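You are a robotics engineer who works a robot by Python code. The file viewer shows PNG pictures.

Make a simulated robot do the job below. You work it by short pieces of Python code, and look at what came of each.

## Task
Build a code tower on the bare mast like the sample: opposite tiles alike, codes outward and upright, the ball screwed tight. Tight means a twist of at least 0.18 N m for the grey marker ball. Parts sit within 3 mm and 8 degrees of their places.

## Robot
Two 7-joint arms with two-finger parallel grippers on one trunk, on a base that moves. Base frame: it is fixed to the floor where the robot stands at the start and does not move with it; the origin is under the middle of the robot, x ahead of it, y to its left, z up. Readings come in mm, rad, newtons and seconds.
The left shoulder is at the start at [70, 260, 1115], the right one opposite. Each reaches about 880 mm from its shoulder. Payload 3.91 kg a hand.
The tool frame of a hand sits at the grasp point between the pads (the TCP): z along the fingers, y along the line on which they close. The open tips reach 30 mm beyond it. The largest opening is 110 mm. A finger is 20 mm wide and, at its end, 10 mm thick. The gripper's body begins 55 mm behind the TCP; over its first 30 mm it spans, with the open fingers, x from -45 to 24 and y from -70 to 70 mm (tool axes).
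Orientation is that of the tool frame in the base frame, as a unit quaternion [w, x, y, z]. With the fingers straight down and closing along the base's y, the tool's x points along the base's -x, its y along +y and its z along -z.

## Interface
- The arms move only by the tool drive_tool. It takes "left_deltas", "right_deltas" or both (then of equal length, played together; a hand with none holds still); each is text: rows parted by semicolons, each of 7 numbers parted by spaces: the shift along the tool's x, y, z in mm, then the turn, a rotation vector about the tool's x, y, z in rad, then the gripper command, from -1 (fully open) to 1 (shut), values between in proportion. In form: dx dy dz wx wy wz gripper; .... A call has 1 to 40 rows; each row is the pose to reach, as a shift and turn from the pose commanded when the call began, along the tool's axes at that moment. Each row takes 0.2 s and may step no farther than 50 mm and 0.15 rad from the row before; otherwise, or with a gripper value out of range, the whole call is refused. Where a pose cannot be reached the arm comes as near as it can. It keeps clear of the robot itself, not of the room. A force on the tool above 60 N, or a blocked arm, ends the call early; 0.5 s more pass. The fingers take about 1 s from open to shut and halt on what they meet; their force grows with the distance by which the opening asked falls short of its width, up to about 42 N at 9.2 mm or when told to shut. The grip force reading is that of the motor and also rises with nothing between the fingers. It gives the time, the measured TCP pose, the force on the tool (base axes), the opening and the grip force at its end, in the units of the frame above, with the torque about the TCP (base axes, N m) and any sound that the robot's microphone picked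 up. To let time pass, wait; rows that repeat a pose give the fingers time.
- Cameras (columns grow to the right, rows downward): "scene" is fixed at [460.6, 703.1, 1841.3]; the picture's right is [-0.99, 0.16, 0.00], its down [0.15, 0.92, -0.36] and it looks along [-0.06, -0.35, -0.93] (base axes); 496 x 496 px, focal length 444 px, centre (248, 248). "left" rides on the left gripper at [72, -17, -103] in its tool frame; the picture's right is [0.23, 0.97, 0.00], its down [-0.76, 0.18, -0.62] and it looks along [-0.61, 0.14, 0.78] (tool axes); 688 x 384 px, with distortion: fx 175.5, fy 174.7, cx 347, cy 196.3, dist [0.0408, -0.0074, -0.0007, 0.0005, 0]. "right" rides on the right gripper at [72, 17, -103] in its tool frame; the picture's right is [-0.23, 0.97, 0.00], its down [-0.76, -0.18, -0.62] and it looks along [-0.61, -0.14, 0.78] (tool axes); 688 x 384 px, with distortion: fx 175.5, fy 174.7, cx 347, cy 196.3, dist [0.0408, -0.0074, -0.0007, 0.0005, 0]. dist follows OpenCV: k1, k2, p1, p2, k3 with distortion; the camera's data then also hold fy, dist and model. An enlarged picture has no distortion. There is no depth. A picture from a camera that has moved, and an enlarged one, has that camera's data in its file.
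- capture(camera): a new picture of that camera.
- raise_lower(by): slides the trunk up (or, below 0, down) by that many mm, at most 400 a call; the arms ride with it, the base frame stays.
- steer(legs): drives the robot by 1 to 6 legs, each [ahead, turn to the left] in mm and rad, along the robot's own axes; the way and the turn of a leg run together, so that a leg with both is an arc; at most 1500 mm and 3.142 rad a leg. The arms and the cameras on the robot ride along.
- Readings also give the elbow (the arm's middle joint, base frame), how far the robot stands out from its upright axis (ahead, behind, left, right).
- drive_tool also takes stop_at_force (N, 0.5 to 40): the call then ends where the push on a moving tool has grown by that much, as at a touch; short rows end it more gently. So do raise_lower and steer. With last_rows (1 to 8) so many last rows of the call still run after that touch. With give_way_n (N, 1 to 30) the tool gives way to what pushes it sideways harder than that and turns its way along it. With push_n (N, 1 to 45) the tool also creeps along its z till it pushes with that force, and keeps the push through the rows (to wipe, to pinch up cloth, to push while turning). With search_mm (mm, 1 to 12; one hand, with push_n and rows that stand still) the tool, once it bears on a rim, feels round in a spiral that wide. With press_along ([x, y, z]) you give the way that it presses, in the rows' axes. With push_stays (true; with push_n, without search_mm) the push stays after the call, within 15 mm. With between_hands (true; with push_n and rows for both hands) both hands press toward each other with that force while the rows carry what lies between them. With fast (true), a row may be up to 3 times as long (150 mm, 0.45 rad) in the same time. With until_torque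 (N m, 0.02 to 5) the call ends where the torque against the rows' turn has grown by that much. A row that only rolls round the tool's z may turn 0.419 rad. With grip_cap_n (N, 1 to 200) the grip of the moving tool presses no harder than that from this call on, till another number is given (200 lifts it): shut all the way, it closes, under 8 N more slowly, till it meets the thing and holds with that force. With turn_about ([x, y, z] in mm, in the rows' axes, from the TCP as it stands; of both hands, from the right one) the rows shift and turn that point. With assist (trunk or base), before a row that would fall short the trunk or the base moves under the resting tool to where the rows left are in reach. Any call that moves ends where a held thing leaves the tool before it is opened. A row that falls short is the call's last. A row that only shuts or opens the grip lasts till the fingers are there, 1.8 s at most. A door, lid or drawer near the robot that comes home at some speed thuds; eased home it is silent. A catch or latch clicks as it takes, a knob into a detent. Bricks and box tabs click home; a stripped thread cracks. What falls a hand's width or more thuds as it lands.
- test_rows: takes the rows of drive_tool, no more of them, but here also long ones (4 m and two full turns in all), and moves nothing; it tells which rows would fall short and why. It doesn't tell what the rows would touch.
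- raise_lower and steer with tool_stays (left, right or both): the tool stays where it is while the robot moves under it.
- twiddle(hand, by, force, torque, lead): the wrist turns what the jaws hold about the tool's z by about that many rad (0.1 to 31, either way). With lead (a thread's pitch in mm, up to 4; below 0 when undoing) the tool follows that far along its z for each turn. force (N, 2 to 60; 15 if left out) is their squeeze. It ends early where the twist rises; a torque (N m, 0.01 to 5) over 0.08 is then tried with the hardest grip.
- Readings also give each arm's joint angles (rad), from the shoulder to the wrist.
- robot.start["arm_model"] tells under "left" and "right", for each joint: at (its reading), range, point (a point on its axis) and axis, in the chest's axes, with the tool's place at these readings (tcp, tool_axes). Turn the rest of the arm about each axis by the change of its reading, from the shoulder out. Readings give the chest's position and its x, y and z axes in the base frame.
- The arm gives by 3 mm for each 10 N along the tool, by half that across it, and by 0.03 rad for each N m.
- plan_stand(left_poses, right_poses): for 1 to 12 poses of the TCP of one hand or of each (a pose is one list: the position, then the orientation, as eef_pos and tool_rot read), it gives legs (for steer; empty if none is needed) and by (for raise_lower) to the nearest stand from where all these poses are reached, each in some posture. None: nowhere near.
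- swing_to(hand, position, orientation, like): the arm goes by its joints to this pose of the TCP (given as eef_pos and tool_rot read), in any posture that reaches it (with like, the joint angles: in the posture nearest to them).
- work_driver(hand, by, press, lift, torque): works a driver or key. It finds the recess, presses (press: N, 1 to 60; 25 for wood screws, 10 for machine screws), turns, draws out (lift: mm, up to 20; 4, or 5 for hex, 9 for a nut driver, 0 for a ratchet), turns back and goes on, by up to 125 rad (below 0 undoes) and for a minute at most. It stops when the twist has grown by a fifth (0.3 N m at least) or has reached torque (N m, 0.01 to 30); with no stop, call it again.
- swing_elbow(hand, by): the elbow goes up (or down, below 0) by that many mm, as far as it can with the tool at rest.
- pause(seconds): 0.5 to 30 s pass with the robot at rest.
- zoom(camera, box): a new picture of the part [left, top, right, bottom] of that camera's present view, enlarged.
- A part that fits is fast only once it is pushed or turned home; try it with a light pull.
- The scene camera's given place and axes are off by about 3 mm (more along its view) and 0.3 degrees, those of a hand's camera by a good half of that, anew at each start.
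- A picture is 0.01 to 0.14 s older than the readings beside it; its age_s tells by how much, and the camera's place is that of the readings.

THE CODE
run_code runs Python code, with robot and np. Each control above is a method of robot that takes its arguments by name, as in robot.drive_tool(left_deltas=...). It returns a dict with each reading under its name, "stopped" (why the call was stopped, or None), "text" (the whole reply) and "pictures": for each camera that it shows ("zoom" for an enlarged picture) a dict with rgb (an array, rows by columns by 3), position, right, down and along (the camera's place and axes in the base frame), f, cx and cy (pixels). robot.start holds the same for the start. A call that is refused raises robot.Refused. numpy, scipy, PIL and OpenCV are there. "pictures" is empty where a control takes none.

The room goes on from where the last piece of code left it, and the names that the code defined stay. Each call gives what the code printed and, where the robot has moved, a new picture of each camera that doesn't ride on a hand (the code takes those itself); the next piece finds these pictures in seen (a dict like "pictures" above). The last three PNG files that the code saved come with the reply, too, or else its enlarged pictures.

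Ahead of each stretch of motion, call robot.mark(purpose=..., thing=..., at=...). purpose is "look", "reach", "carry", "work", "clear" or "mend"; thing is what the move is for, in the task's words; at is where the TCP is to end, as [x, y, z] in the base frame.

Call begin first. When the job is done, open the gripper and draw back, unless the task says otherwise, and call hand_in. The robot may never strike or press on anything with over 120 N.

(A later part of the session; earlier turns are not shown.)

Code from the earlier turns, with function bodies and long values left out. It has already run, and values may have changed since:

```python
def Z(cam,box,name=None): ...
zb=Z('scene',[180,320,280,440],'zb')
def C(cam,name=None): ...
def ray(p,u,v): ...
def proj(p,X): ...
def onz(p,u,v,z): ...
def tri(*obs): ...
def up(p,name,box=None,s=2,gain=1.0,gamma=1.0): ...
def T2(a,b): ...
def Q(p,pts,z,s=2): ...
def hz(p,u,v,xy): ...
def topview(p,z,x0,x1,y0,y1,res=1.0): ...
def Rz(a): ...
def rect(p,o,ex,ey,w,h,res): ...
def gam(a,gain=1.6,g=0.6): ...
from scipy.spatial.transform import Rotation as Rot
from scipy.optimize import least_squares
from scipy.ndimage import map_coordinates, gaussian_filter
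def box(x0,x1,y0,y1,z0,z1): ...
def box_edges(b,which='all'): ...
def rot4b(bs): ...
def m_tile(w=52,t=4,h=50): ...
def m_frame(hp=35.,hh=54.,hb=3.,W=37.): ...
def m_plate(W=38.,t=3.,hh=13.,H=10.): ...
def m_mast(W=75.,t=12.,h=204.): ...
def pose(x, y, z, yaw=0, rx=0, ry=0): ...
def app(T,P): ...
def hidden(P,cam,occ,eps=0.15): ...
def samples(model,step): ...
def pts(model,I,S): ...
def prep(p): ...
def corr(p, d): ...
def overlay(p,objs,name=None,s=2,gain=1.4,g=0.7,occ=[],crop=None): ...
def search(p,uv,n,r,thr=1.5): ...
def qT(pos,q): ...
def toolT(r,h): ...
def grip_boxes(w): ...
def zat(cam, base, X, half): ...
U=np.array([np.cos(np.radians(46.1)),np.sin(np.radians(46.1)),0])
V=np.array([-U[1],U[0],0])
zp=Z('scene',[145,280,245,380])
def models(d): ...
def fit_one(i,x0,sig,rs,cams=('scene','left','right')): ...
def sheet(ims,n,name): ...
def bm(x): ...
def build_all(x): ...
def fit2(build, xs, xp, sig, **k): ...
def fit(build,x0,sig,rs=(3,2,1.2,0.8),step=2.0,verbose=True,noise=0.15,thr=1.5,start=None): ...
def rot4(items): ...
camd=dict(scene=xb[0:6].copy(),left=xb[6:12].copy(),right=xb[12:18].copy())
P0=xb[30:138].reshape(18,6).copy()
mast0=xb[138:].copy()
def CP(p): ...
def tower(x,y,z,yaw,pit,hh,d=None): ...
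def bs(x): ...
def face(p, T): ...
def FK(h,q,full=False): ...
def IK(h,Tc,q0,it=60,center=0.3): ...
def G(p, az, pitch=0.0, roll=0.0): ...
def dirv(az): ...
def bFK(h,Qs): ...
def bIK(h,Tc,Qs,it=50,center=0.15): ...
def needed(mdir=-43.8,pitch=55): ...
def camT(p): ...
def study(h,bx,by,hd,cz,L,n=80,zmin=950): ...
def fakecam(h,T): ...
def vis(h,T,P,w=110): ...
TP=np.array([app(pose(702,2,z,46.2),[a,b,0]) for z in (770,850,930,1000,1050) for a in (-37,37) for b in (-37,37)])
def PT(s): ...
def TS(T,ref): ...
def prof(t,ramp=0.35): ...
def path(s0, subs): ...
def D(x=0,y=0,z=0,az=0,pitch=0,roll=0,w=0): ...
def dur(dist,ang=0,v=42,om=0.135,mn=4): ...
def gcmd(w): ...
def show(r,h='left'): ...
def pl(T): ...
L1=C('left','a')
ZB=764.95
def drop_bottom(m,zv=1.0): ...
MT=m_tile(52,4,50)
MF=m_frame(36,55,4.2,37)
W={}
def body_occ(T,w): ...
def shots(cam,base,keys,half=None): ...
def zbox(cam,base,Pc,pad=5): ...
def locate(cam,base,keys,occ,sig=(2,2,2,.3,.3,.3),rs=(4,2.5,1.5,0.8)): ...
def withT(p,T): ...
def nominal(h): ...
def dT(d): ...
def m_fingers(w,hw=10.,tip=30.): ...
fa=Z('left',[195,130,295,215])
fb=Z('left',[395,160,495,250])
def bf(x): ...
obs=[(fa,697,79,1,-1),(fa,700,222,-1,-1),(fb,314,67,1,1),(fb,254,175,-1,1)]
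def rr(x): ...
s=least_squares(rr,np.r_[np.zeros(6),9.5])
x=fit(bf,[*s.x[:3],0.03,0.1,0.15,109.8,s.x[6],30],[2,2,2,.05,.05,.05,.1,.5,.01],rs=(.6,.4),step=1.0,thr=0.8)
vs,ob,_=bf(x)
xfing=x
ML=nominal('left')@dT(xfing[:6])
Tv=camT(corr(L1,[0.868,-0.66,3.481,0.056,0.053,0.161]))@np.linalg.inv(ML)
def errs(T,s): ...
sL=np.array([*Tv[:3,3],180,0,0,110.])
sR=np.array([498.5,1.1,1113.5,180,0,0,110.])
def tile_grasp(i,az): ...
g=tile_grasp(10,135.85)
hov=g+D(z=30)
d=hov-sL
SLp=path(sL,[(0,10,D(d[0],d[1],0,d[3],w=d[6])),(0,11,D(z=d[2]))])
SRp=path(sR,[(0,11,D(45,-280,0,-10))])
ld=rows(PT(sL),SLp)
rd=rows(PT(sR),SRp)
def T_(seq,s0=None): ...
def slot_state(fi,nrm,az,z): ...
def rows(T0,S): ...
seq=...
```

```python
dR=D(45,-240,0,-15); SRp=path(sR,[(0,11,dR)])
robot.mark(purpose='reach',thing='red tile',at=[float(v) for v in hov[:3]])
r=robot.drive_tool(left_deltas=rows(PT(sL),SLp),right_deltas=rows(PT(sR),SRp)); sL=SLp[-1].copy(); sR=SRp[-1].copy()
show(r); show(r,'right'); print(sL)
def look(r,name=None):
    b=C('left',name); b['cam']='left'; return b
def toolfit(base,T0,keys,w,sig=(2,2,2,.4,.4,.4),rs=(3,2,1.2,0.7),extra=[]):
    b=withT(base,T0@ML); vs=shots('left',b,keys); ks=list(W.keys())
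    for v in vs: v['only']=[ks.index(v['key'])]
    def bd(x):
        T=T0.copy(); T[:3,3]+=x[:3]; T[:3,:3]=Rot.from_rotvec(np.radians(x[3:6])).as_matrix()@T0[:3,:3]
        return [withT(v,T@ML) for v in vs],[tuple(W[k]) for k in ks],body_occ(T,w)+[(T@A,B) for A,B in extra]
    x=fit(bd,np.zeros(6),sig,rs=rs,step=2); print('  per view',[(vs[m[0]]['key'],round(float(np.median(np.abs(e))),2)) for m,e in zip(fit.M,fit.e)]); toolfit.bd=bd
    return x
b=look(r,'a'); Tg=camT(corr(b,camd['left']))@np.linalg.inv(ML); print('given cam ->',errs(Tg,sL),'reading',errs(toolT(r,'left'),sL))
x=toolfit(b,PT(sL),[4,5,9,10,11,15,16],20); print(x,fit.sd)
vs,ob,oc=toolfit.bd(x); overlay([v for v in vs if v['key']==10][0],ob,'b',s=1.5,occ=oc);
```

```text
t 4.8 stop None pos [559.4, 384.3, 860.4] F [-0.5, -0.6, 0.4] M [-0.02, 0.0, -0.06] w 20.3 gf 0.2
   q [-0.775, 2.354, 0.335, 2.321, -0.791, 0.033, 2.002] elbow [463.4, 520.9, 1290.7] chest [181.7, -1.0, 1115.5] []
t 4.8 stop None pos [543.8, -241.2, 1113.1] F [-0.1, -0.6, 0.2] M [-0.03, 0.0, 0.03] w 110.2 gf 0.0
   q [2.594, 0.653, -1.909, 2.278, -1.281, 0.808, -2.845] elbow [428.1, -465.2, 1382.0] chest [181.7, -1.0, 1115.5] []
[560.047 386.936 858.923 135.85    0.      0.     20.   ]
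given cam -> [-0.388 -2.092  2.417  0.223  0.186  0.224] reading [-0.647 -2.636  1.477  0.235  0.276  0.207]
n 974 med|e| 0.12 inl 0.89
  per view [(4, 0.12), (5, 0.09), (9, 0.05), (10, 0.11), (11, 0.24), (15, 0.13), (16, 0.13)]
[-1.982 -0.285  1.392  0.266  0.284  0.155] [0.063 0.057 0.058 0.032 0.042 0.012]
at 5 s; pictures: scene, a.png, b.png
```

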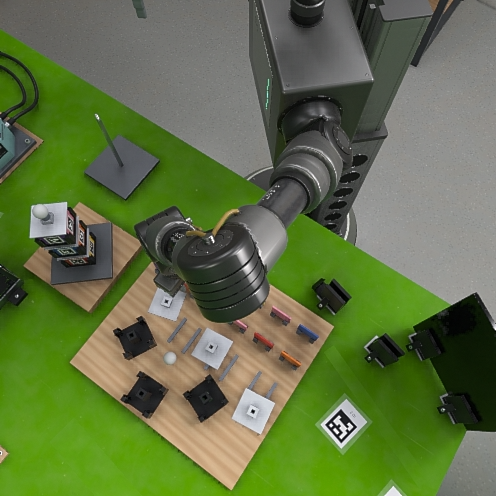

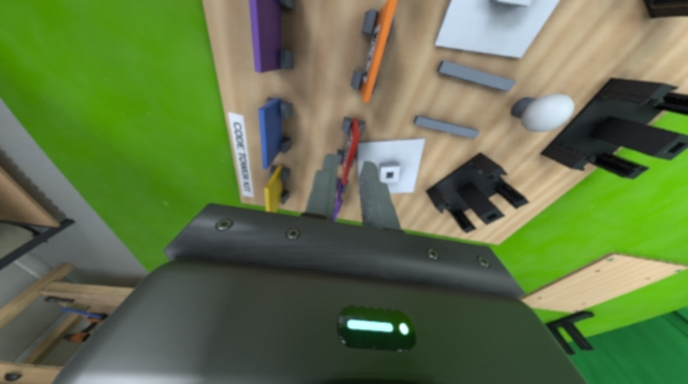

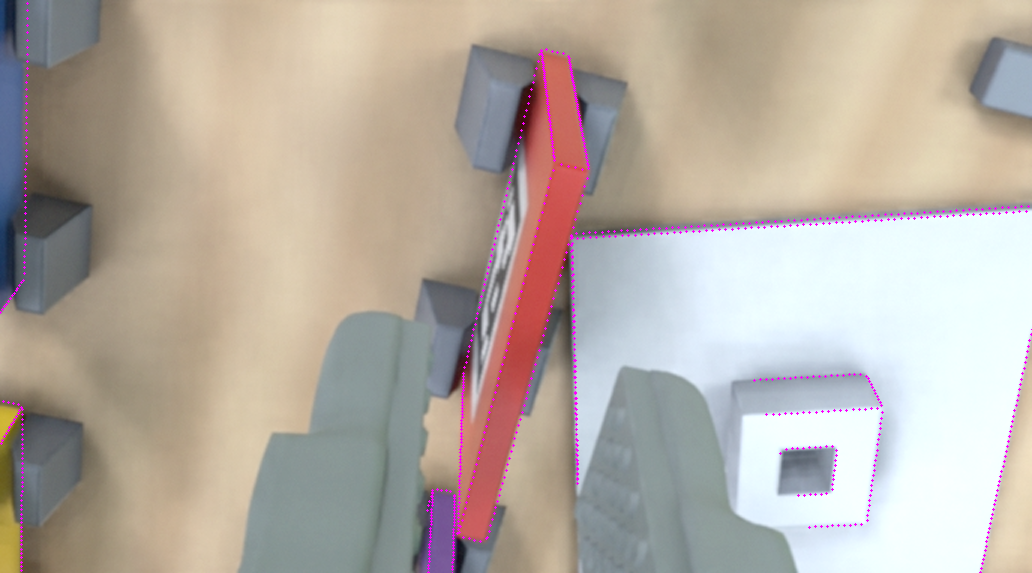

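```python
off=x.copy()
def cmdT(s):   # commanded pose that puts the hand at the world pose s
    T=PT(s); T[:3,3]-=off[:3]; T[:3,:3]=Rot.from_rotvec(-np.radians(off[3:6])).as_matrix()@T[:3,:3]; return T
def tocmd(s): return np.r_[TS(cmdT(s),s),s[6]]
def worldT(s):
    T=PT(s); T[:3,3]+=off[:3]; T[:3,:3]=Rot.from_rotvec(np.radians(off[3:6])).as_matrix()@T[:3,:3]; return T
def surf(b,step=6):
    ax=[np.linspace(b[0,i],b[1,i],max(2,int((b[1,i]-b[0,i])/step)+2)) for i in range(3)]
    P=np.stack(np.meshgrid(*ax,indexing='ij'),-1).reshape(-1,3); k=(np.isclose(P,b[0])|np.isclose(P,b[1])).any(1); return P[k]
BODY=np.vstack([surf(box(-45,24,-70,70,-85,-55),8),surf(box(-52,45,-55,55,-150,-85),14),surf(box(-55,55,-55,55,-240,-150),20),surf(box(58,102,-42,4,-135,-92),10),surf(box(-18,18,-78,78,-68,-52),10)])
def grip_pts(w):
    w=max(w,3); return np.vstack([surf(box(-10,10,w/2,w/2+10,2,30),4),surf(box(-10,10,-w/2-10,-w/2,2,30),4),surf(box(-10,10,w/2,w/2+14.5,-55,2),5),surf(box(-10,10,-w/2-14.5,-w/2,-55,2),5)])
STAT={}
for i in range(12): STAT['rack%d'%i]=[pose(*P0[i,:2],ZB,135.85),[box(a-6.5,a+6.5,b-4,b+4,0,13) for a in (-19,19) for b in (-6.7,6.7)]]
zpc=CP(dict(zp,cam='scene')); zbc=CP(dict(zb,cam='scene'))
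rl=[(onz(zpc,406/2,381/2,772)+onz(zpc,230/2,616/2,772))/2,(onz(zpc,549/2,484/2,772)+onz(zpc,375/2,722/2,772))/2,(onz(zpc,917/2,747/2,772)+onz(zbc,208,250,772))/2]
print(rl,[(p@U,p@V) for p in rl])
rl+=[rl[2]-V*44,rl[2]+V*56,rl[2]+V*100]
for i,p in enumerate(rl): STAT['rail%d'%i]=[pose(p[0],p[1],ZB,45.85),[box(-36,36,-3.5,3.5,0,7.5)]]
STAT['board']=[pose(540,526,ZB,45.85),[box(-216,216,-235,235,-6,0)]]
STAT['table']=[pose(0,0,759.5,45.85),[box(322,1400,-1200,700,-30,0)]]
STAT['sample']=[pose(812.7,252,791,-2.5),[box(-75,75,-75,75,-10,0),box(-38,38,-38,38,0,210),box(-16,16,-16,16,210,255)]]
STAT['pedestal']=[pose(812.7,252,759.5,45.85),[box(-105,105,-105,105,0,22)]]
STAT['ball']=[pose(619.2,548.5,ZB),[box(-15,15,-15,15,0,43)]]
STAT['stud']=[pose(*mast0[:4]),[box(-3,3,-3,3,205,226)]]
def clear(S,held=[],skip=(),sub=3,s0=None,world=True,top=4):
    S=np.array(S if s0 is None else [s0]+list(S)); t=np.linspace(0,len(S)-1,(len(S)-1)*sub+1) if len(S)>1 else np.array([0.])
    S2=np.stack([np.interp(t,np.arange(len(S)),S[:,j]) for j in range(7)],1)
    obs={k:(T,m['boxes']) for k,(T,m) in W.items()}; obs.update({k:tuple(v) for k,v in STAT.items()})
    hp=[app(A,np.vstack([surf(b,5) for b in B])) for A,B in held]; res={}
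    for tt,s in zip(t,S2):
        T=worldT(s) if world else PT(s); parts=[('hand',app(T,np.vstack([BODY,grip_pts(s[6])])))]+[('load',app(T,h)) for h in hp]
        for nm,P in parts:
            for k,(To,B) in obs.items():
                if k in skip or (nm,k) in skip: continue
                Pl=(P-To[:3,3])@To[:3,:3]; B=np.array(B); lo,hi=B[:,0].min(0),B[:,1].max(0)
                m=((Pl>lo-25)&(Pl<hi+25)).all(1)
                if not m.any(): continue
                q=np.maximum(B[None,:,0]-Pl[m][:,None],Pl[m][:,None]-B[None,:,1]); d=(np.linalg.norm(np.maximum(q,0),axis=2)+np.minimum(q.max(2),0)).min()
                if d<res.get((nm,k),(99,0))[0]: res[(nm,k)]=(round(float(d),1),round(float(tt),1))
    out=sorted(res.items(),key=lambda kv:kv[1][0])[:top]; return out
TILE_IN=lambda flip: np.linalg.inv(G([0,0,64],135.85-180*flip))@pose(0,0,0,135.85)
def plan_pick_carry(i,az,fi,nrm,daz,s0):
    g=tocmd(tile_grasp(i,az)); d=g-s0; d[6]=0
    A=path(s0,[(0,4,d*[0,0,1,0,0,0,0]),(0,2.5,d*[1,1,0,1,1,1,0])]); c=A[-1].copy(); c[6]=0
    h=tocmd(slot_state(fi,nrm,az+daz,ZB+36+6+64)); d=h-c; d[6]=0
    n=dur(np.hypot(d[0],d[1]),d[3]); up_=ZB+55+14+64-(g[2]+off[2])
    B=path(c,[(0,5.5,D(z=up_)),(2.2,n,d*[1,1,0,1,1,1,0]),(2.2+n-2.4,4,D(z=d[2]-up_))])
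    return A,c,B
def nrm_of(fi,k): 
    R=W[fi][0]; return np.degrees(np.arctan2(R[1,0],R[0,0]))+90*k
n1=nrm_of(14,1); A,c,B=plan_pick_carry(10,135.85,14,n1,n1-225.85,sL)
print(len(A),len(B),clear(A,s0=sL),clear(B,held=[(TILE_IN(0),MT['boxes'])],skip=(10,),s0=c,top=8))
SS=np.vstack([A,c,B]); ld=rows(PT(sL),SS); print(rows.mx,robot.test_rows(left_deltas=ld)['text']); print(SS.round(1))
```

```text
[array([598.477, 482.432, 772.   ]), array([566.948, 513.115, 772.   ]), array([488.292, 589.724, 772.   ])] [(np.float64(762.6019206425094), np.float64(-96.71345723502286)), (np.float64(762.8483371752993), np.float64(-52.72046125581508)), (np.float64(763.5090513220791), np.float64(57.0767462821677))]
4 21 [(('hand', 10), (7.9, 2.0)), (('hand', 'rack10'), (21.1, 4.0)), (('hand', 15), (29.8, 4.0))] [(('load', 'board'), (-0.0, 0.0)), (('load', 'rack10'), (0.6, 0.0)), (('load', 'table'), (5.4, 0.0)), (('load', 14), (6.1, 21.0)), (('load', 15), (7.5, 0.0)), (('load', 9), (18.8, 3.7)), (('hand', 'rack10'), (21.1, 0.0)), (('hand', 14), (23.1, 21.0))]
[23.966, 0.135] every row is in reach
[[560.7 387.  856.1 135.8  -0.1  -0.   20. ]
 [561.9 387.2 843.2 135.7  -0.4  -0.   20. ]
 [562.  387.2 830.4 135.7  -0.4  -0.   20. ]
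 [562.  387.2 827.5 135.7  -0.4  -0.   20. ]
 [562.  387.2 827.5 135.7  -0.4  -0.    0. ]
 [562.  387.2 830.1 135.7  -0.4  -0.    0. ]
 [562.  387.2 844.3 135.7  -0.4  -0.    0. ]
 [561.9 388.2 868.3 135.3  -0.4  -0.    0. ]
 [561.2 396.4 888.6 132.2  -0.4  -0.    0. ]
 [559.7 413.9 896.2 125.6  -0.3  -0.    0. ]
 [557.9 434.4 896.6 117.9  -0.3  -0.1   0. ]
 [556.  454.9 896.6 110.2  -0.3  -0.1   0. ]
 [554.2 475.5 896.6 102.4  -0.2  -0.1   0. ]
 [552.4 496.  896.6  94.7  -0.2  -0.1   0. ]
 [550.6 516.5 896.6  87.   -0.2  -0.2   0. ]
 [548.8 537.  896.6  79.2  -0.1  -0.2   0. ]
 [547.  557.5 896.6  71.5  -0.1  -0.2   0. ]
 [545.2 578.  896.6  63.8  -0.   -0.2   0. ]
 [543.4 598.6 896.6  56.   -0.   -0.3   0. ]
 [541.6 619.1 896.6  48.3   0.   -0.3   0. ]
 [539.7 639.6 896.6  40.6   0.1  -0.3   0. ]
 [538.  659.5 896.6  33.    0.1  -0.3   0. ]
 [536.8 672.9 893.5  28.    0.1  -0.4   0. ]
 [536.5 676.7 881.9  26.6   0.1  -0.4   0. ]
 [536.5 676.8 871.5  26.5   0.1  -0.4   0. ]
 [536.5 676.8 869.6  26.5   0.1  -0.4   0. ]]
at 5 s; pictures: scene
```

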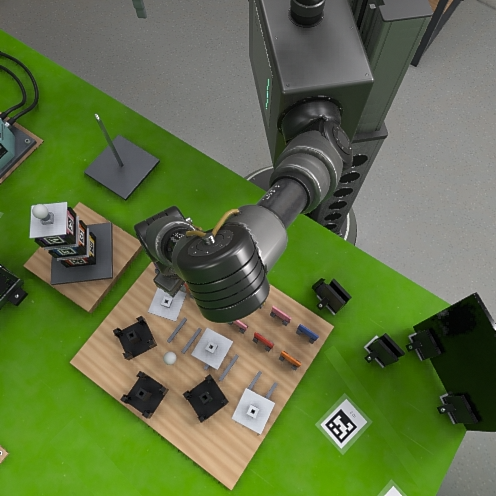

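```python
LOG=[]
def go(S,purpose,thing,**kw):
    global sL,r
    S=np.atleast_2d(S); robot.mark(purpose=purpose,thing=thing,at=[round(float(v),1) for v in S[-1][:3]])
    r=robot.drive_tool(left_deltas=rows(PT(sL),S),**kw); sL=S[-1].copy(); LOG.append((sL.copy(),{k:v for k,v in r.items() if k!='pictures'})); show(r); return r
r=go(np.vstack([A,c]),'reach','red tile')
print(errs(toolT(r,'left'),sL)); b=look(r,'a')
```

```text
t 6.4 stop None pos [559.6, 385.2, 828.5] F [-0.2, -1.1, -0.5] M [-0.03, 0.05, -0.02] w 3.0 gf 42.0
   q [-0.88, 2.342, 0.335, 2.285, -0.747, -0.042, 1.97] elbow [475.6, 524.4, 1265.3] chest [181.6, -0.6, 1115.5] []
[-2.429 -2.021  0.969 -0.139  0.201  0.255]
at 6 s; pictures: scene, a.png
```

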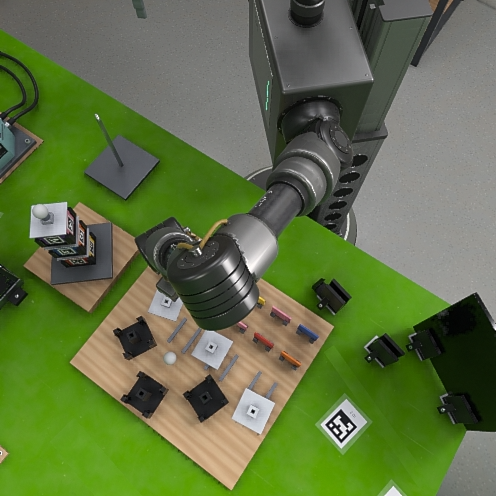

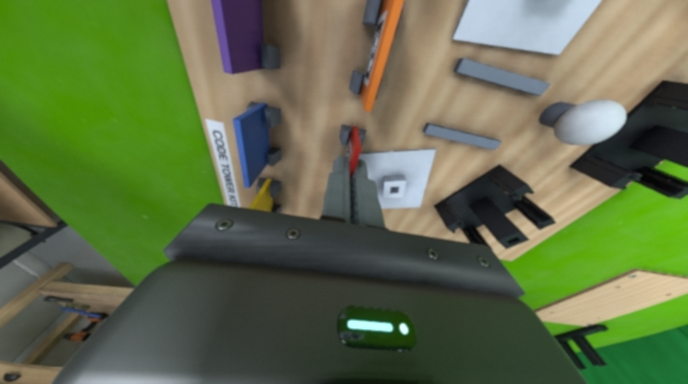

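```python
W.pop(10)
r=go(B,'carry','red tile')
print(errs(toolT(r,'left'),sL)); b=look(r,'a')
def hover_fit(b,fi,A0,others=(),name='b'):
    # A0: the tile's pose in the tool frame; returns the hand's world pose and the tile in the hand
    T0=worldT(sL); bb=withT(b,T0@ML)
    vs=shots('left',bb,[fi]); ks=list(W.keys())
    Pc=app(T0@A0,np.array([[a,0,c] for a in (-26,26) for c in (0,50)])); vt=zbox('left',bb,Pc,pad=14); vs.append(vt)
    vo=shots('left',bb,others)
    for v in vs: v['only']=[0,1+ks.index(fi)]
    for v in vo: v['only']=[1+ks.index(v['key'])]
    vs+=vo
    def bd(x):
        T=T0.copy(); T[:3,3]+=x[:3]; T[:3,:3]=Rot.from_rotvec(np.radians(x[3:6])).as_matrix()@T0[:3,:3]
        A=A0@pose(0,0,42)@dT(x[6:12])@pose(0,0,-42)
        bd.T,bd.A=T,A
        return [withT(v,T@ML) for v in vs],[(T@A,MT)]+[tuple(W[k]) for k in ks],[(T,[box(-10.3,10.3,1.5,11.5,-55,30.5),box(-10.3,10.3,-11.5,-1.5,-55,30.5),box(-10.3,10.3,-16.5,16.5,-55,2),box(-45,24,-70,70,-85,-55)])]
    x=fit(bd,np.zeros(12),[2,2,2,.4,.4,.4,1.5,.4,1.5,.25,.6,.25],rs=(2.5,1.5,1.0,0.6,0.4),step=1.0,noise=0.1,thr=1.2)
    print('  per view',[(m[0],m[1],len(e),round(float(np.median(np.abs(e))),2)) for m,e in zip(fit.M,fit.e)]); print('  x',x,'\n  sd',fit.sd)
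    v,ob,oc=bd(x)
    if name: sheet([overlay(q,ob,None,s=1.4,occ=oc,gain=1.8,g=0.6) for q in v[:2]],2,name)
    hover_fit.vs=vs
    return bd.T,bd.A
Th,Ah=hover_fit(b,14,TILE_IN(0))
def slotT(fi,k,z=4.2): return W[fi][0]@pose(0,0,0,90*k-90)@pose(0,31,z)
def rel(Ta,Tb):
    d=np.linalg.inv(Ta)@Tb; return np.r_[d[:3,3],np.degrees(Rot.from_matrix(d[:3,:3]).as_rotvec())]
print('tile in slot axes',rel(slotT(14,1),Th@Ah))
```

```text
t 10.9 stop None pos [535.9, 672.5, 870.3] F [-0.3, -0.5, 0.6] M [-0.04, 0.02, 0.03] w 2.9 gf 41.5
   q [-0.374, 2.075, -0.318, 1.648, -0.803, 0.417, -0.845] elbow [341.7, 598.0, 1268.6] chest [181.7, 1.1, 1116.4] []
[-0.556 -4.302  0.742  0.043  0.232  0.288]
n 1250 med|e| 0.10 inl 0.90
  per view [(0, 0, 171, 0.04), (0, 14, 494, 0.14), (1, 0, 176, 0.05), (1, 14, 409, 0.15)]
  x [ 0.54  -0.395 -0.276 -0.234  0.121 -0.174  0.962  0.44  -0.22  -0.254  0.093 -0.223] 
  sd [0.123 0.097 0.087 0.054 0.078 0.034 0.258 0.124 0.764 0.073 0.232 0.135]
tile in slot axes [ 0.961 -0.517 37.327 -0.409  0.305 -0.397]
at 11 s; pictures: scene, a.png, b.png
```

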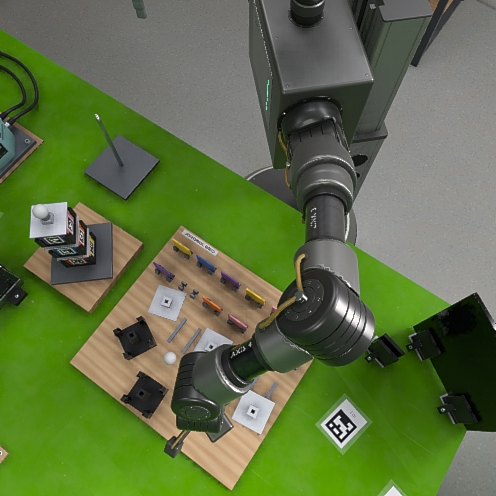

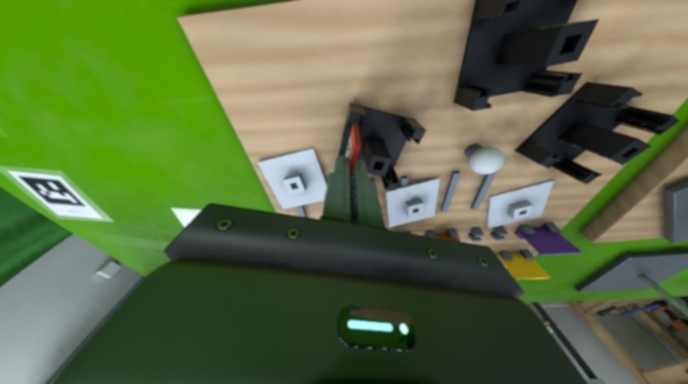

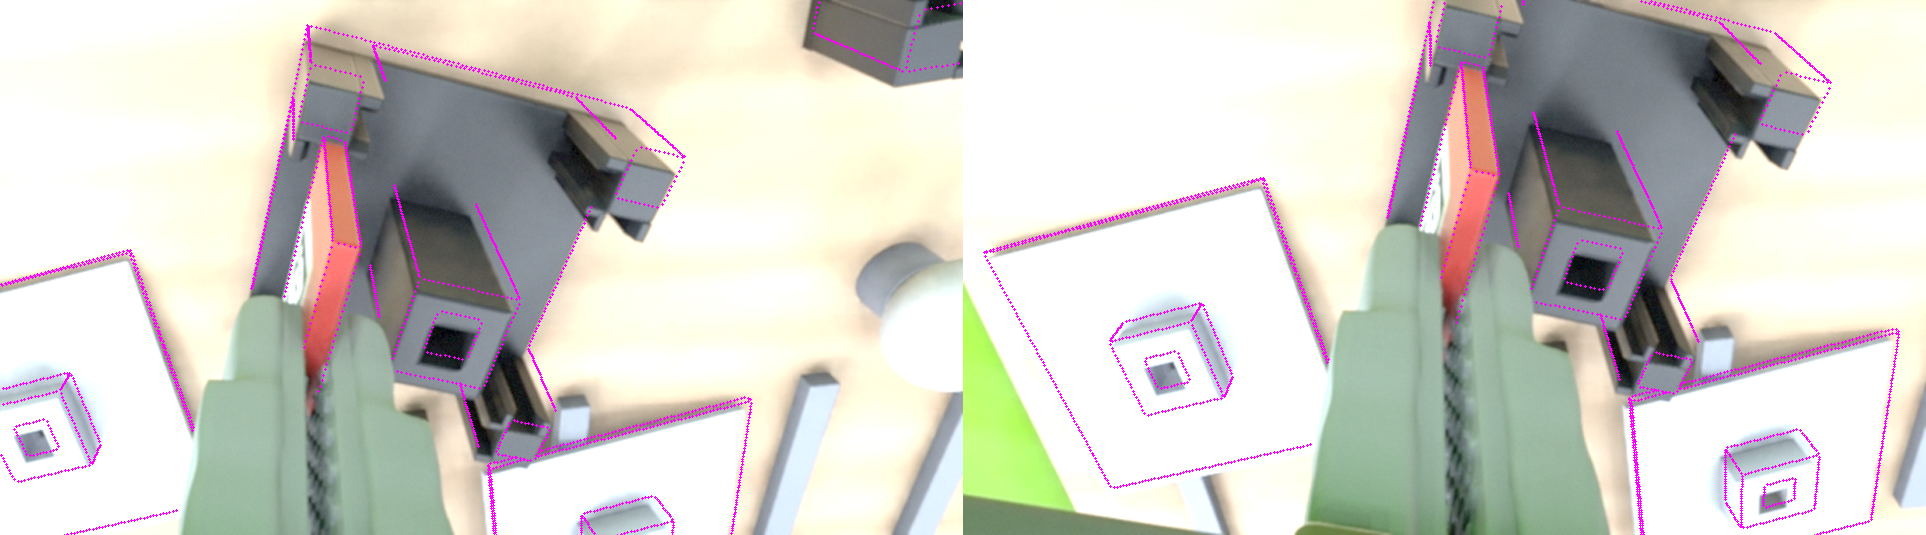

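```python
def grads(p,sig):
    key='_gr%.1f'%sig
    if key not in p:
        a=(p['rgb'].astype(float)/255+0.01)**0.5*255
        p[key]=(gaussian_filter(a,(sig,sig,0),order=(0,1,0)),gaussian_filter(a,(sig,sig,0),order=(1,0,0)))
    return p[key]
def coarse(views,objs,occ,rx=6,rz=3,st=0.6,axes=np.eye(3)):
    # best common shift of the objects (world axes) by oriented edge strength
    g=np.arange(-rx,rx+.01,st); gz=np.arange(-rz,rz+.01,1.0); Sh=np.stack(np.meshgrid(g,g,gz,indexing='ij'),-1).reshape(-1,3)@axes.T
    tot=np.zeros(len(Sh)); n=0; allocc=[(T,m['boxes']) for T,m in objs]+occ
    for p in views:
        H,Wd=p['rgb'].shape[:2]
        for oi,(T,m) in enumerate(objs):
            if 'only' in p and oi not in p['only']: continue
            I,S=samples(m,4.0); P,Dd=pts(m,I,S); P=app(T,P); Dd=Dd@T[:3,:3].T; dep=(P-p['position'])@p['along']; k=dep>15; P,Dd,dep=P[k],Dd[k],dep[k]
            if len(P)<3: continue
            uv=proj(p,P); k=(uv[:,0]>4)&(uv[:,0]<Wd-5)&(uv[:,1]>4)&(uv[:,1]<H-5); k&=~hidden(P,np.array(p['position']),allocc)
            if k.sum()<3: continue
            P,Dd,uv=P[k],Dd[k],uv[k]; t=proj(p,P+0.1*Dd)-uv; t/=np.linalg.norm(t,axis=1)[:,None]; nn=np.stack([-t[:,1],t[:,0]],1)
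            Jn=np.stack([((proj(p,P+e)-uv)*nn).sum(1) for e in np.eye(3)],1); o=Sh@Jn.T
            R=np.abs(o).max()+2; ts=np.arange(-R,R,0.5); sc_=p['f']/dep.mean(); gx,gy=grads(p,max(1.0,round(0.3*sc_,0)))
            q=uv[:,None]+ts[None,:,None]*nn[:,None]-0.5
            v=np.stack([map_coordinates(gx[...,c],[q[...,1],q[...,0]],order=1,mode='nearest')*nn[:,0:1]+map_coordinates(gy[...,c],[q[...,1],q[...,0]],order=1,mode='nearest')*nn[:,1:2] for c in range(3)],-1)
            v=np.sqrt(np.minimum(np.linalg.norm(v,axis=-1),15)); j=np.clip(np.round((o+R)/0.5).astype(int),0,len(ts)-1)
            tot+=v[np.arange(len(P))[None],j].sum(1); n+=len(P)
    j=tot.argmax(); far=np.linalg.norm((Sh-Sh[j])[:,:2],axis=1)>2
    coarse.q=(round(tot[j]/n,2),round(tot[far].max()/n,2)); return Sh[j]
def shiftT(T0,x):
    T=T0.copy(); T[:3,3]+=x[:3]; T[:3,:3]=Rot.from_rotvec(np.radians(x[3:6])).as_matrix()@T0[:3,:3]; return T
def hand_occ(w): 
    return [box(-10.3,10.3,w/2,w/2+10,-55,30.5),box(-10.3,10.3,-w/2-10,-w/2,-55,30.5),box(-10.3,10.3,w/2,w/2+15,-55,2),box(-10.3,10.3,-w/2-15,-w/2,-55,2),box(-45,24.5,-72,72,-95,-54)]
def localize(vs,T0,w,extra=[],sig=(1,1,1,.35,.35,.35),rx=6,quiet=False):
    ks=list(W.keys()); objs=[tuple(W[k]) for k in ks]
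    vs=[dict(v,only=[ks.index(v['key'])]) for v in vs if v['key'] in ks]
    def bd(x):
        T=shiftT(T0,x); return [withT(v,T@ML) for v in vs],objs,[(T,hand_occ(w))]+[(T@A,B) for A,B in extra]
    s=-coarse(*bd(np.zeros(6)),rx=rx)
    x=fit(bd,np.r_[s,0,0,0],sig,rs=(1.5,1.0,0.7,0.5),step=2,verbose=False)
    if not quiet: print('  coarse',s,coarse.q,'fit n %d med %.2f inl %.2f'%fit.q,[(vs[m[0]]['key'],round(float(np.median(np.abs(e))),2)) for m,e in zip(fit.M,fit.e)])
    localize.bd=lambda: bd(x); return shiftT(T0,x)
def hover_fit(b,fi,A0,others=(),name='b',zsig=0.5):
    T0=worldT(sL); bb=withT(b,T0@ML); ks=list(W.keys())
    vf=shots('left',bb,[fi]); vo=shots('left',bb,others)
    Pc=app(T0@A0,np.array([[a,0,c] for a in (-26,26) for c in (0,50)])); vt=zbox('left',bb,Pc,pad=12)
    T1=localize(vf+vo,T0,3,extra=[(A0,[box(-28,28,-3,3,-1,51)])])
    vs=[dict(v,only=[0,1+ks.index(fi)]) for v in vf+[vt]]
    def bd(x):
        T=shiftT(T1,x); A=A0@pose(0,0,42)@dT(x[6:12])@pose(0,0,-42); bd.T,bd.A=T,A
        return [withT(v,T@ML) for v in vs],[(T@A,MT)]+[tuple(W[k]) for k in ks],[(T,hand_occ(3))]
    v,ob,oc=bd(np.zeros(12)); s=coarse([dict(q,only=[0]) for q in v],ob[:1],oc,rx=3,rz=0,st=0.25,axes=ob[0][0][:3,:3]); s=ob[0][0][:3,:3].T@s
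    x=fit(bd,np.r_[np.zeros(6),s[0],s[1],0,0,0,0],[1,1,.3,.1,.1,.3,1.0,.4,zsig,.25,.6,.25],rs=(1.0,0.7,0.5,0.35),step=1.0,noise=0.1,thr=1.2,verbose=False)
    print('  tile coarse',s,coarse.q,'fit',[(m[0],m[1],len(e),round(float(np.median(np.abs(e))),2)) for m,e in zip(fit.M,fit.e)],'\n  x',x)
    v,ob,oc=bd(x)
    if name: sheet([overlay(q,ob,None,s=1.4,occ=oc,gain=1.5,g=0.65) for q in v[:2]],2,name)
    hover_fit.all=vf+vo
    return bd.T,bd.A
Th,Ah=hover_fit(b,14,TILE_IN(0),others=[12,13,15,16,17])
print('off',errs(Th,sL),'was',off); print('tile in slot axes',rel(slotT(14,1),Th@Ah))
```

```text
coarse [ 3.   0.6 -0. ] (np.float64(3.02), np.float64(2.29)) fit n 1955 med 0.15 inl 0.92 [(14, 0.15), (12, 0.17), (13, 0.14), (15, 0.11), (16, 0.15), (17, 0.17)]
  tile coarse [1.  0.5 0. ] (np.float64(3.61), np.float64(3.04)) fit [(0, 0, 172, 0.05), (0, 14, 795, 0.12), (1, 0, 178, 0.05), (1, 14, 662, 0.09)] 
  x [ 0.77   0.336  0.015 -0.096  0.318 -0.157  0.997  0.503  0.034 -0.305  0.244 -0.323]
off [ 1.454  0.707  1.335  0.096  0.393 -0.018] was [-1.982 -0.285  1.392  0.266  0.284  0.155]
tile in slot axes [ 4.14  -0.494 37.802 -0.408  0.418 -0.496]
at 11 s; pictures: b.png
```

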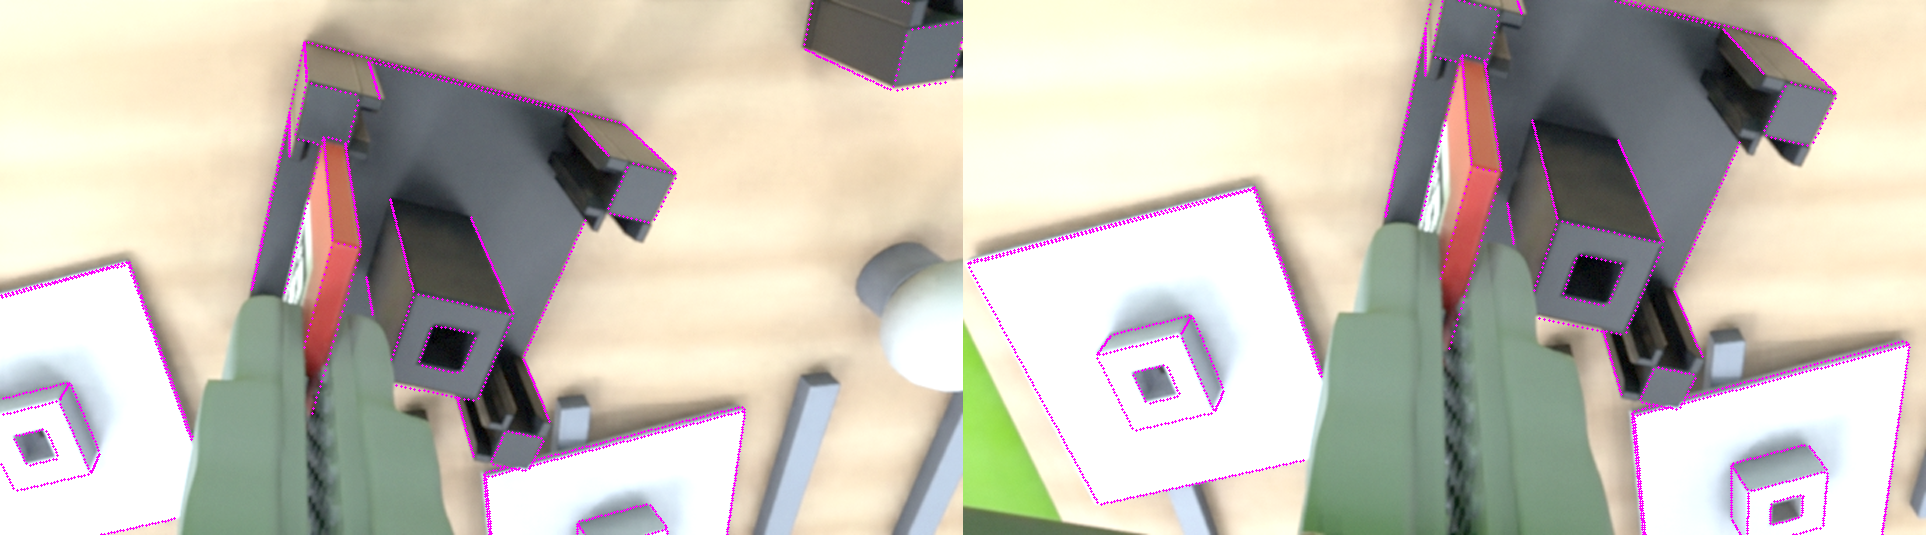

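```python
CAL=[(LOG[-1][0].copy(),Th.copy(),toolT(r,'left'),camT(b))]
off=errs(Th,sL)
def aim(fi,k,Ah,h,tiltgain=0.5):
    # commanded state that sets the held tile h mm over its seat
    Tw=slotT(fi,k)@pose(0,0,h)@np.linalg.inv(Ah); Tn=worldT(sL)
    rv=Rot.from_matrix(Tw[:3,:3]@Tn[:3,:3].T).as_rotvec()*[tiltgain,tiltgain,1]
    T=np.eye(4); T[:3,:3]=Rot.from_rotvec(rv).as_matrix()@Tn[:3,:3]
    T[:3,3]=app(slotT(fi,k),[0,0,h])-T[:3,:3]@Ah[:3,3]
    T[:3,3]-=off[:3]; T[:3,:3]=Rot.from_rotvec(-np.radians(off[3:6])).as_matrix()@T[:3,:3]
    return np.r_[TS(T,sL),0]
t1=aim(14,1,Ah,34); d=t1-sL; print(d)
S=path(sL,[(0,3,d*[1,1,0,1,1,1,0]),(0,3,d*[0,0,1,0,0,0,0])])
r=go(S,'carry','red tile'); b=look(r)
Th,Ah=hover_fit(b,14,Ah,others=[12,13,15,16,17]); CAL.append((sL.copy(),Th.copy(),toolT(r,'left'),camT(b)))
print('off',errs(Th,sL),'was',off); print('tile in slot axes',rel(slotT(14,1),Th@Ah))
```

```text
[-4.022 -1.731 -3.805  0.497  0.207  0.201  0.   ]
t 12.1 stop None pos [529.3, 673.4, 866.2] F [-0.5, 0.6, -0.1] M [-0.02, -0.01, 0.0] w 2.9 gf 42.0
   q [-0.356, 2.065, -0.337, 1.665, -0.801, 0.394, -0.838] elbow [336.6, 600.4, 1265.5] chest [181.6, 1.1, 1116.3] []
  coarse [-1.2  0.6 -1. ] (np.float64(2.98), np.float64(2.41)) fit n 1805 med 0.15 inl 0.91 [(14, 0.26), (12, 0.17), (13, 0.12), (15, 0.12), (16, 0.14), (17, 0.16)]
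  tile coarse [0. 0. 0.] (np.float64(3.62), np.float64(3.2)) fit [(0, 0, 175, 0.05), (0, 14, 601, 0.12), (1, 0, 179, 0.05), (1, 14, 514, 0.1)] 
  x [ 1.236  0.185 -0.086 -0.008 -0.042 -0.976  0.084  0.034  0.102 -0.017 -0.127 -0.032]
off [ 0.38   1.561  0.625  0.199  0.075 -0.909] was [ 1.454  0.707  1.335  0.096  0.393 -0.018]
tile in slot axes [-0.027  1.189 33.399 -0.274 -0.246 -0.924]
at 12 s; pictures: scene, b.png
```

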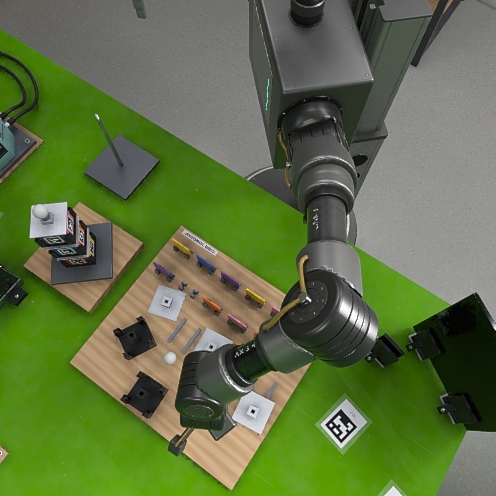

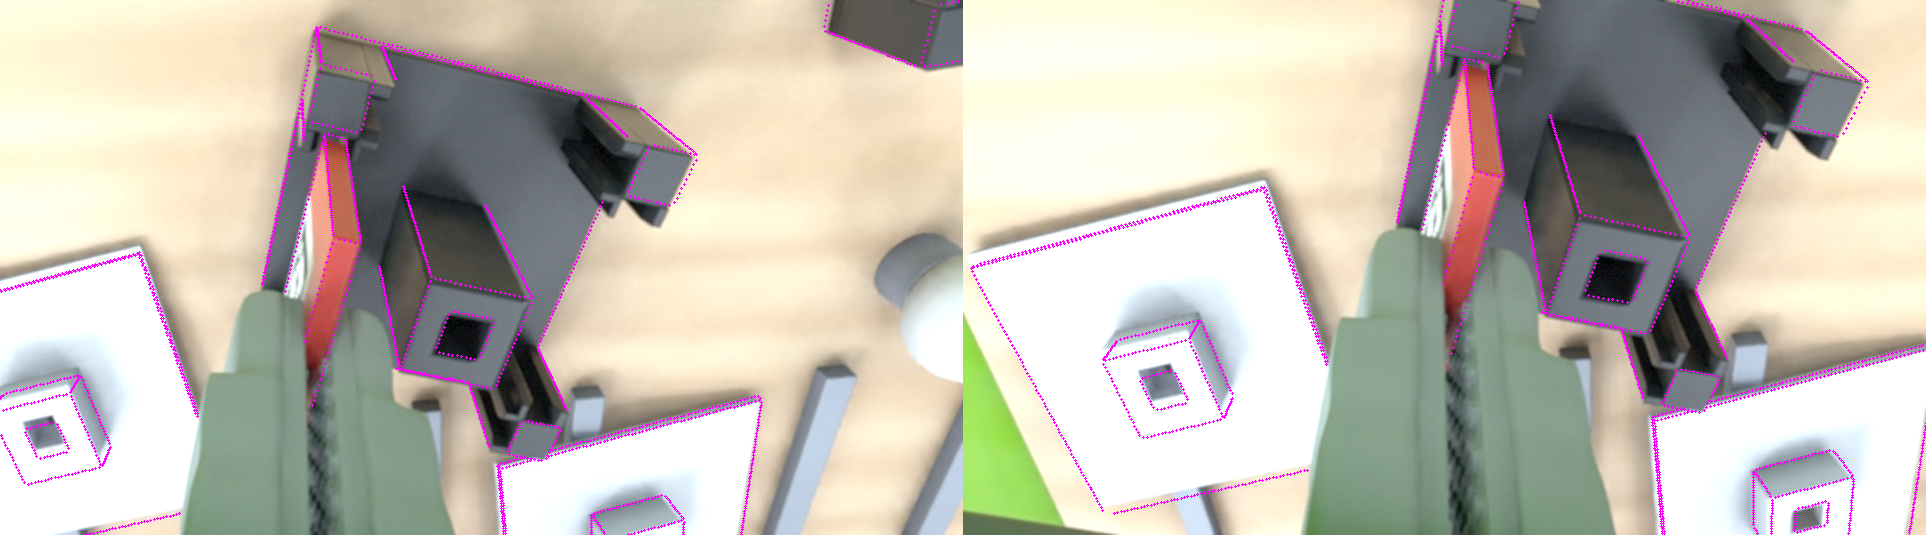

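```python
bb=withT(look(r),Th@ML)
T1=localize(shots('left',bb,[12,13,15,16,17]),worldT(sL),3,extra=[(Ah,MT['boxes'])]); print(errs(T1,sL))
bb=withT(bb,T1@ML); vf=shots('left',bb,[14])[0]
overlay(withT(vf,T1@ML),[(T1@Ah,MT),tuple(W[14])],'a',s=2.6,occ=[(T1,hand_occ(3))],gain=1.8,g=0.65)
near=app(W[14][0],np.array([[a,b_,c] for a in (18,38) for b_ in (22,38) for c in (30,42)]))
vn=zbox('left',bb,near,pad=3); up(vn,'b',s=2,gain=1.8,gamma=0.65)
print(errs(camT(corr(bb if False else look(r),camd['left']))@np.linalg.inv(ML),sL))
```

```text
coarse [-1.8  0.6 -1. ] (np.float64(3.07), np.float64(2.48)) fit n 1536 med 0.13 inl 0.93 [(12, 0.15), (13, 0.12), (15, 0.11), (16, 0.18), (17, 0.11)]
[-1.091  1.425  0.688  0.2    0.059  0.098]
[-0.824 -4.784  3.341 -0.036  0.15   0.119]
at 12 s; pictures: a.png, b.png
```

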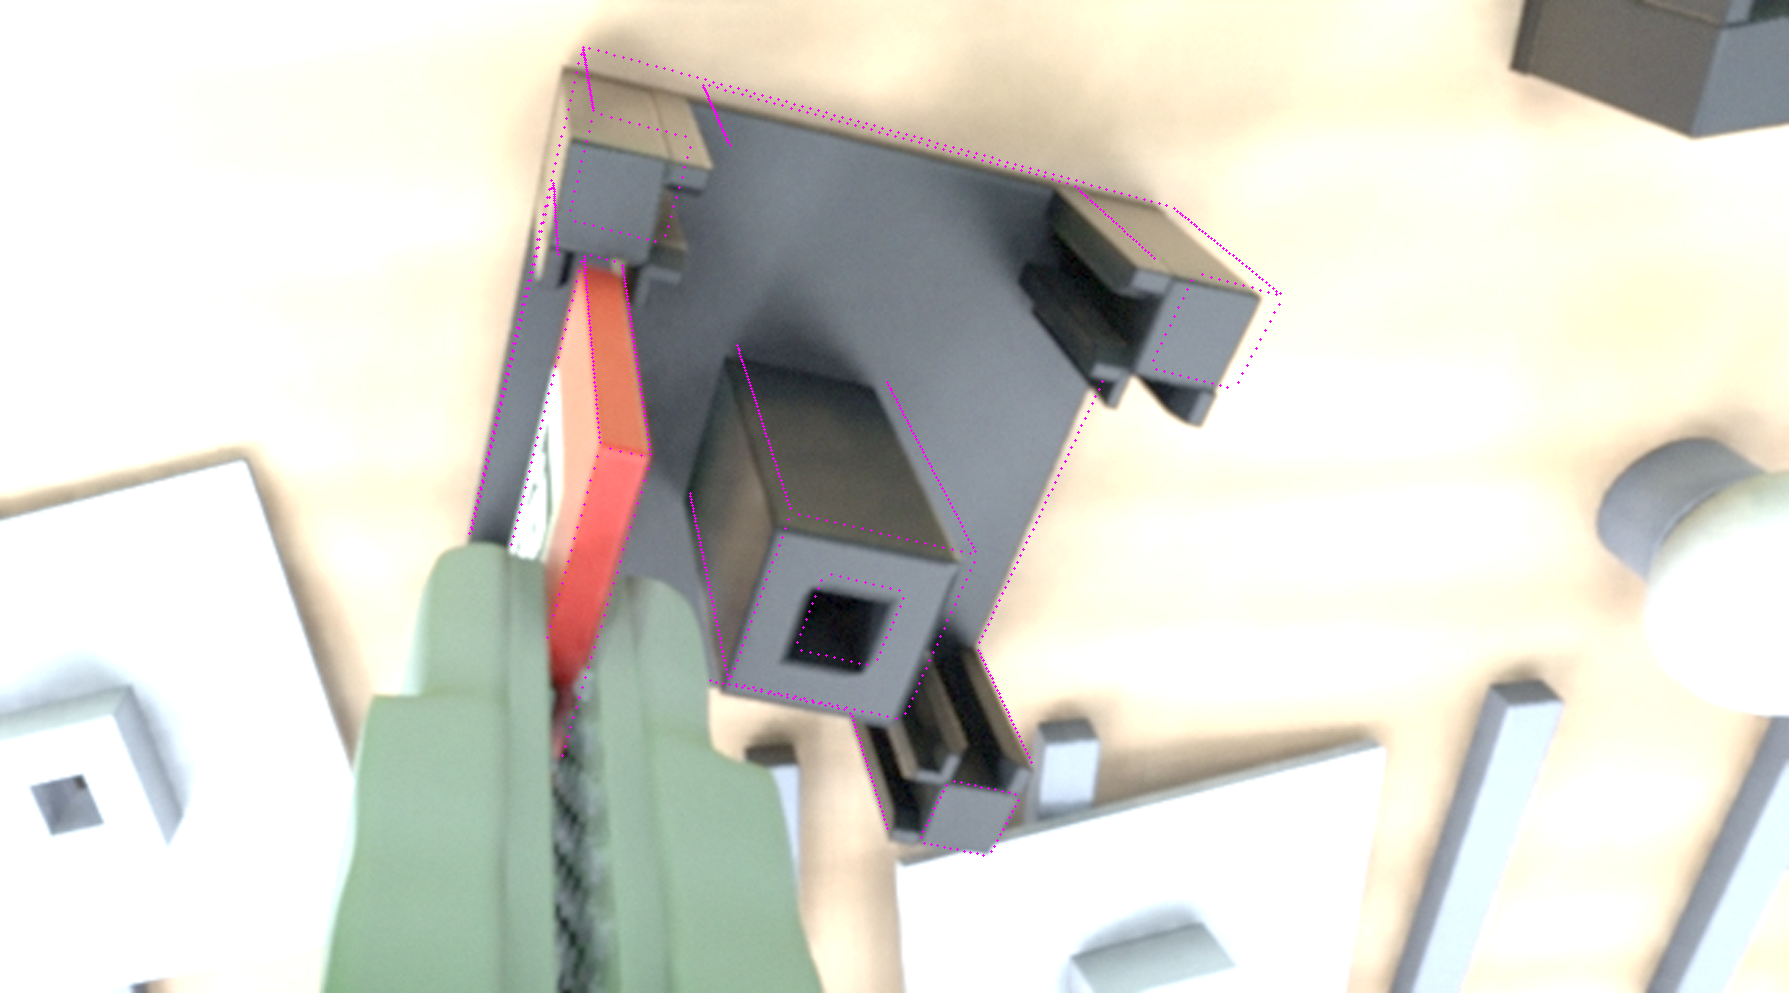

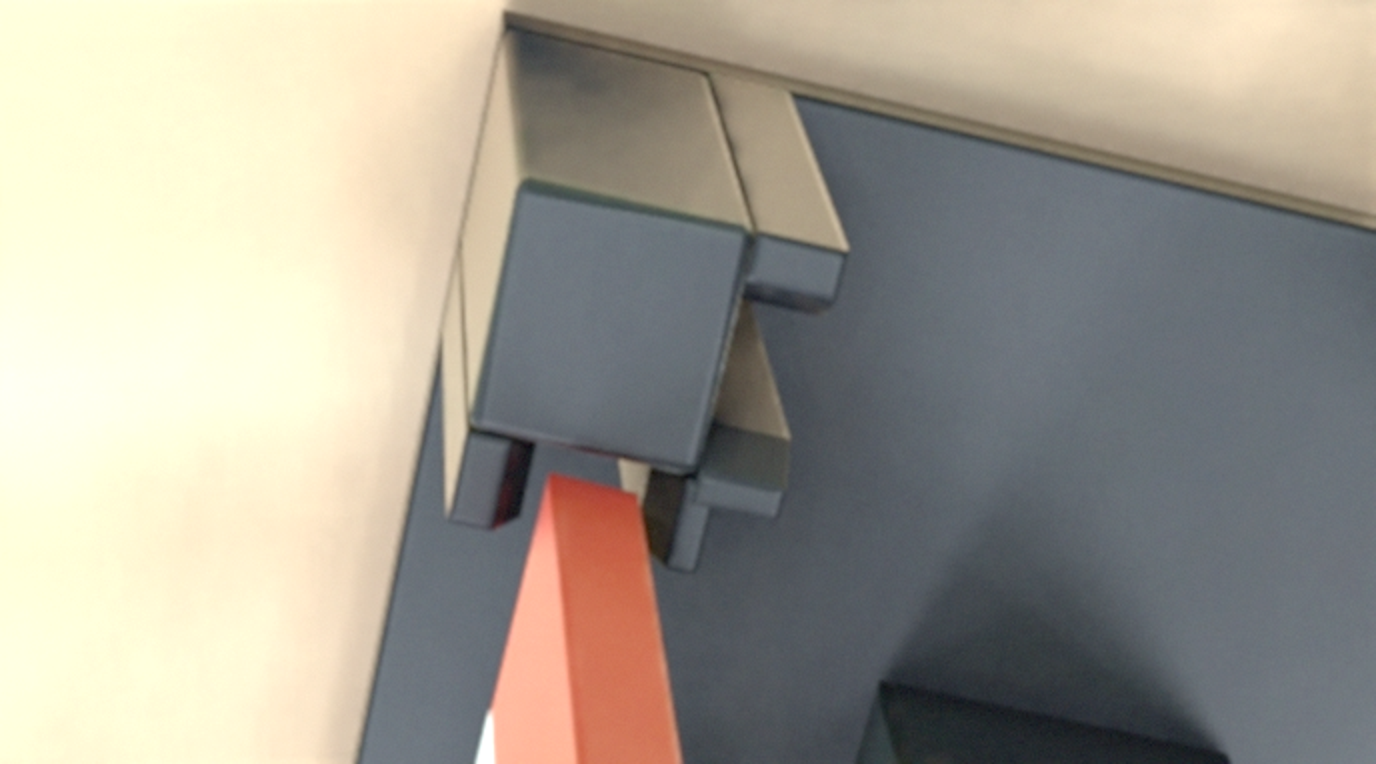

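```python
def refit_obj(k,vs,T,w,extra=[],sig=(2,2,.05,2,.05,.05),start=None,rs=(2,1.2,.8,.5)):
    T0,m=W[k]; oth=[(W[j][0],W[j][1]['boxes']) for j in W if j!=k]+[(T,hand_occ(w))]+[(T@A,B) for A,B in extra]
    vs=[{a:b for a,b in withT(v,T@ML).items() if a!='only'} for v in vs]; f=lambda x:T0@pose(*x)
    x=fit(lambda x:(vs,[(f(x),m)],oth),np.zeros(6),sig,rs=rs,step=1.5,start=start); print('  moved',x); return f(x)
Tf=refit_obj(14,[vf],T1,3,extra=[(Ah,MT['boxes'])],sig=(2,2,1,2,.5,.5),start=[-1.3,1.3,0,2,0,0],rs=(1.2,.8,.5))
overlay(withT(vf,T1@ML),[(Tf,MF)],'a',s=2.6,occ=[(T1,hand_occ(3)),(T1@Ah,MT['boxes'])],gain=1.8,g=0.65)
vt1=zbox('left',bb,app(T1@Ah,[[26,0,0],[26,0,50],[10,0,50],[16,2,3]]),pad=4); vt2=zbox('left',bb,app(T1@Ah,[[-26,0,50],[0,0,50]]),pad=5)
up(vt1,'b',s=2,gain=1.2,gamma=0.8); up(vt2,'c',s=2,gain=1.5,gamma=0.7)
for v in (vt1,vt2): print(2*proj(withT(v,T1@ML),app(T1@Ah,[[26,2,0],[26,-2,0],[26,2,50],[26,-2,50],[-26,2,50],[-26,-2,50]])))
```

```text
n 548 med|e| 0.11 inl 0.92
  moved [-1.45   0.607 -0.135  1.807 -0.271 -0.495]
[[ 668.917   48.656]
 [ 733.996   65.072]
 [ 696.995  376.21 ]
 [ 783.514  396.491]
 [ 456.317 1245.448]
 [ 525.587 1258.167]]
[[  867.387 -1074.689]
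 [  961.278 -1051.006]
 [  907.895  -602.114]
 [ 1032.72   -572.853]
 [  560.66    651.971]
 [  660.599   670.321]]
at 12 s; pictures: a.png, b.png, c.png
```

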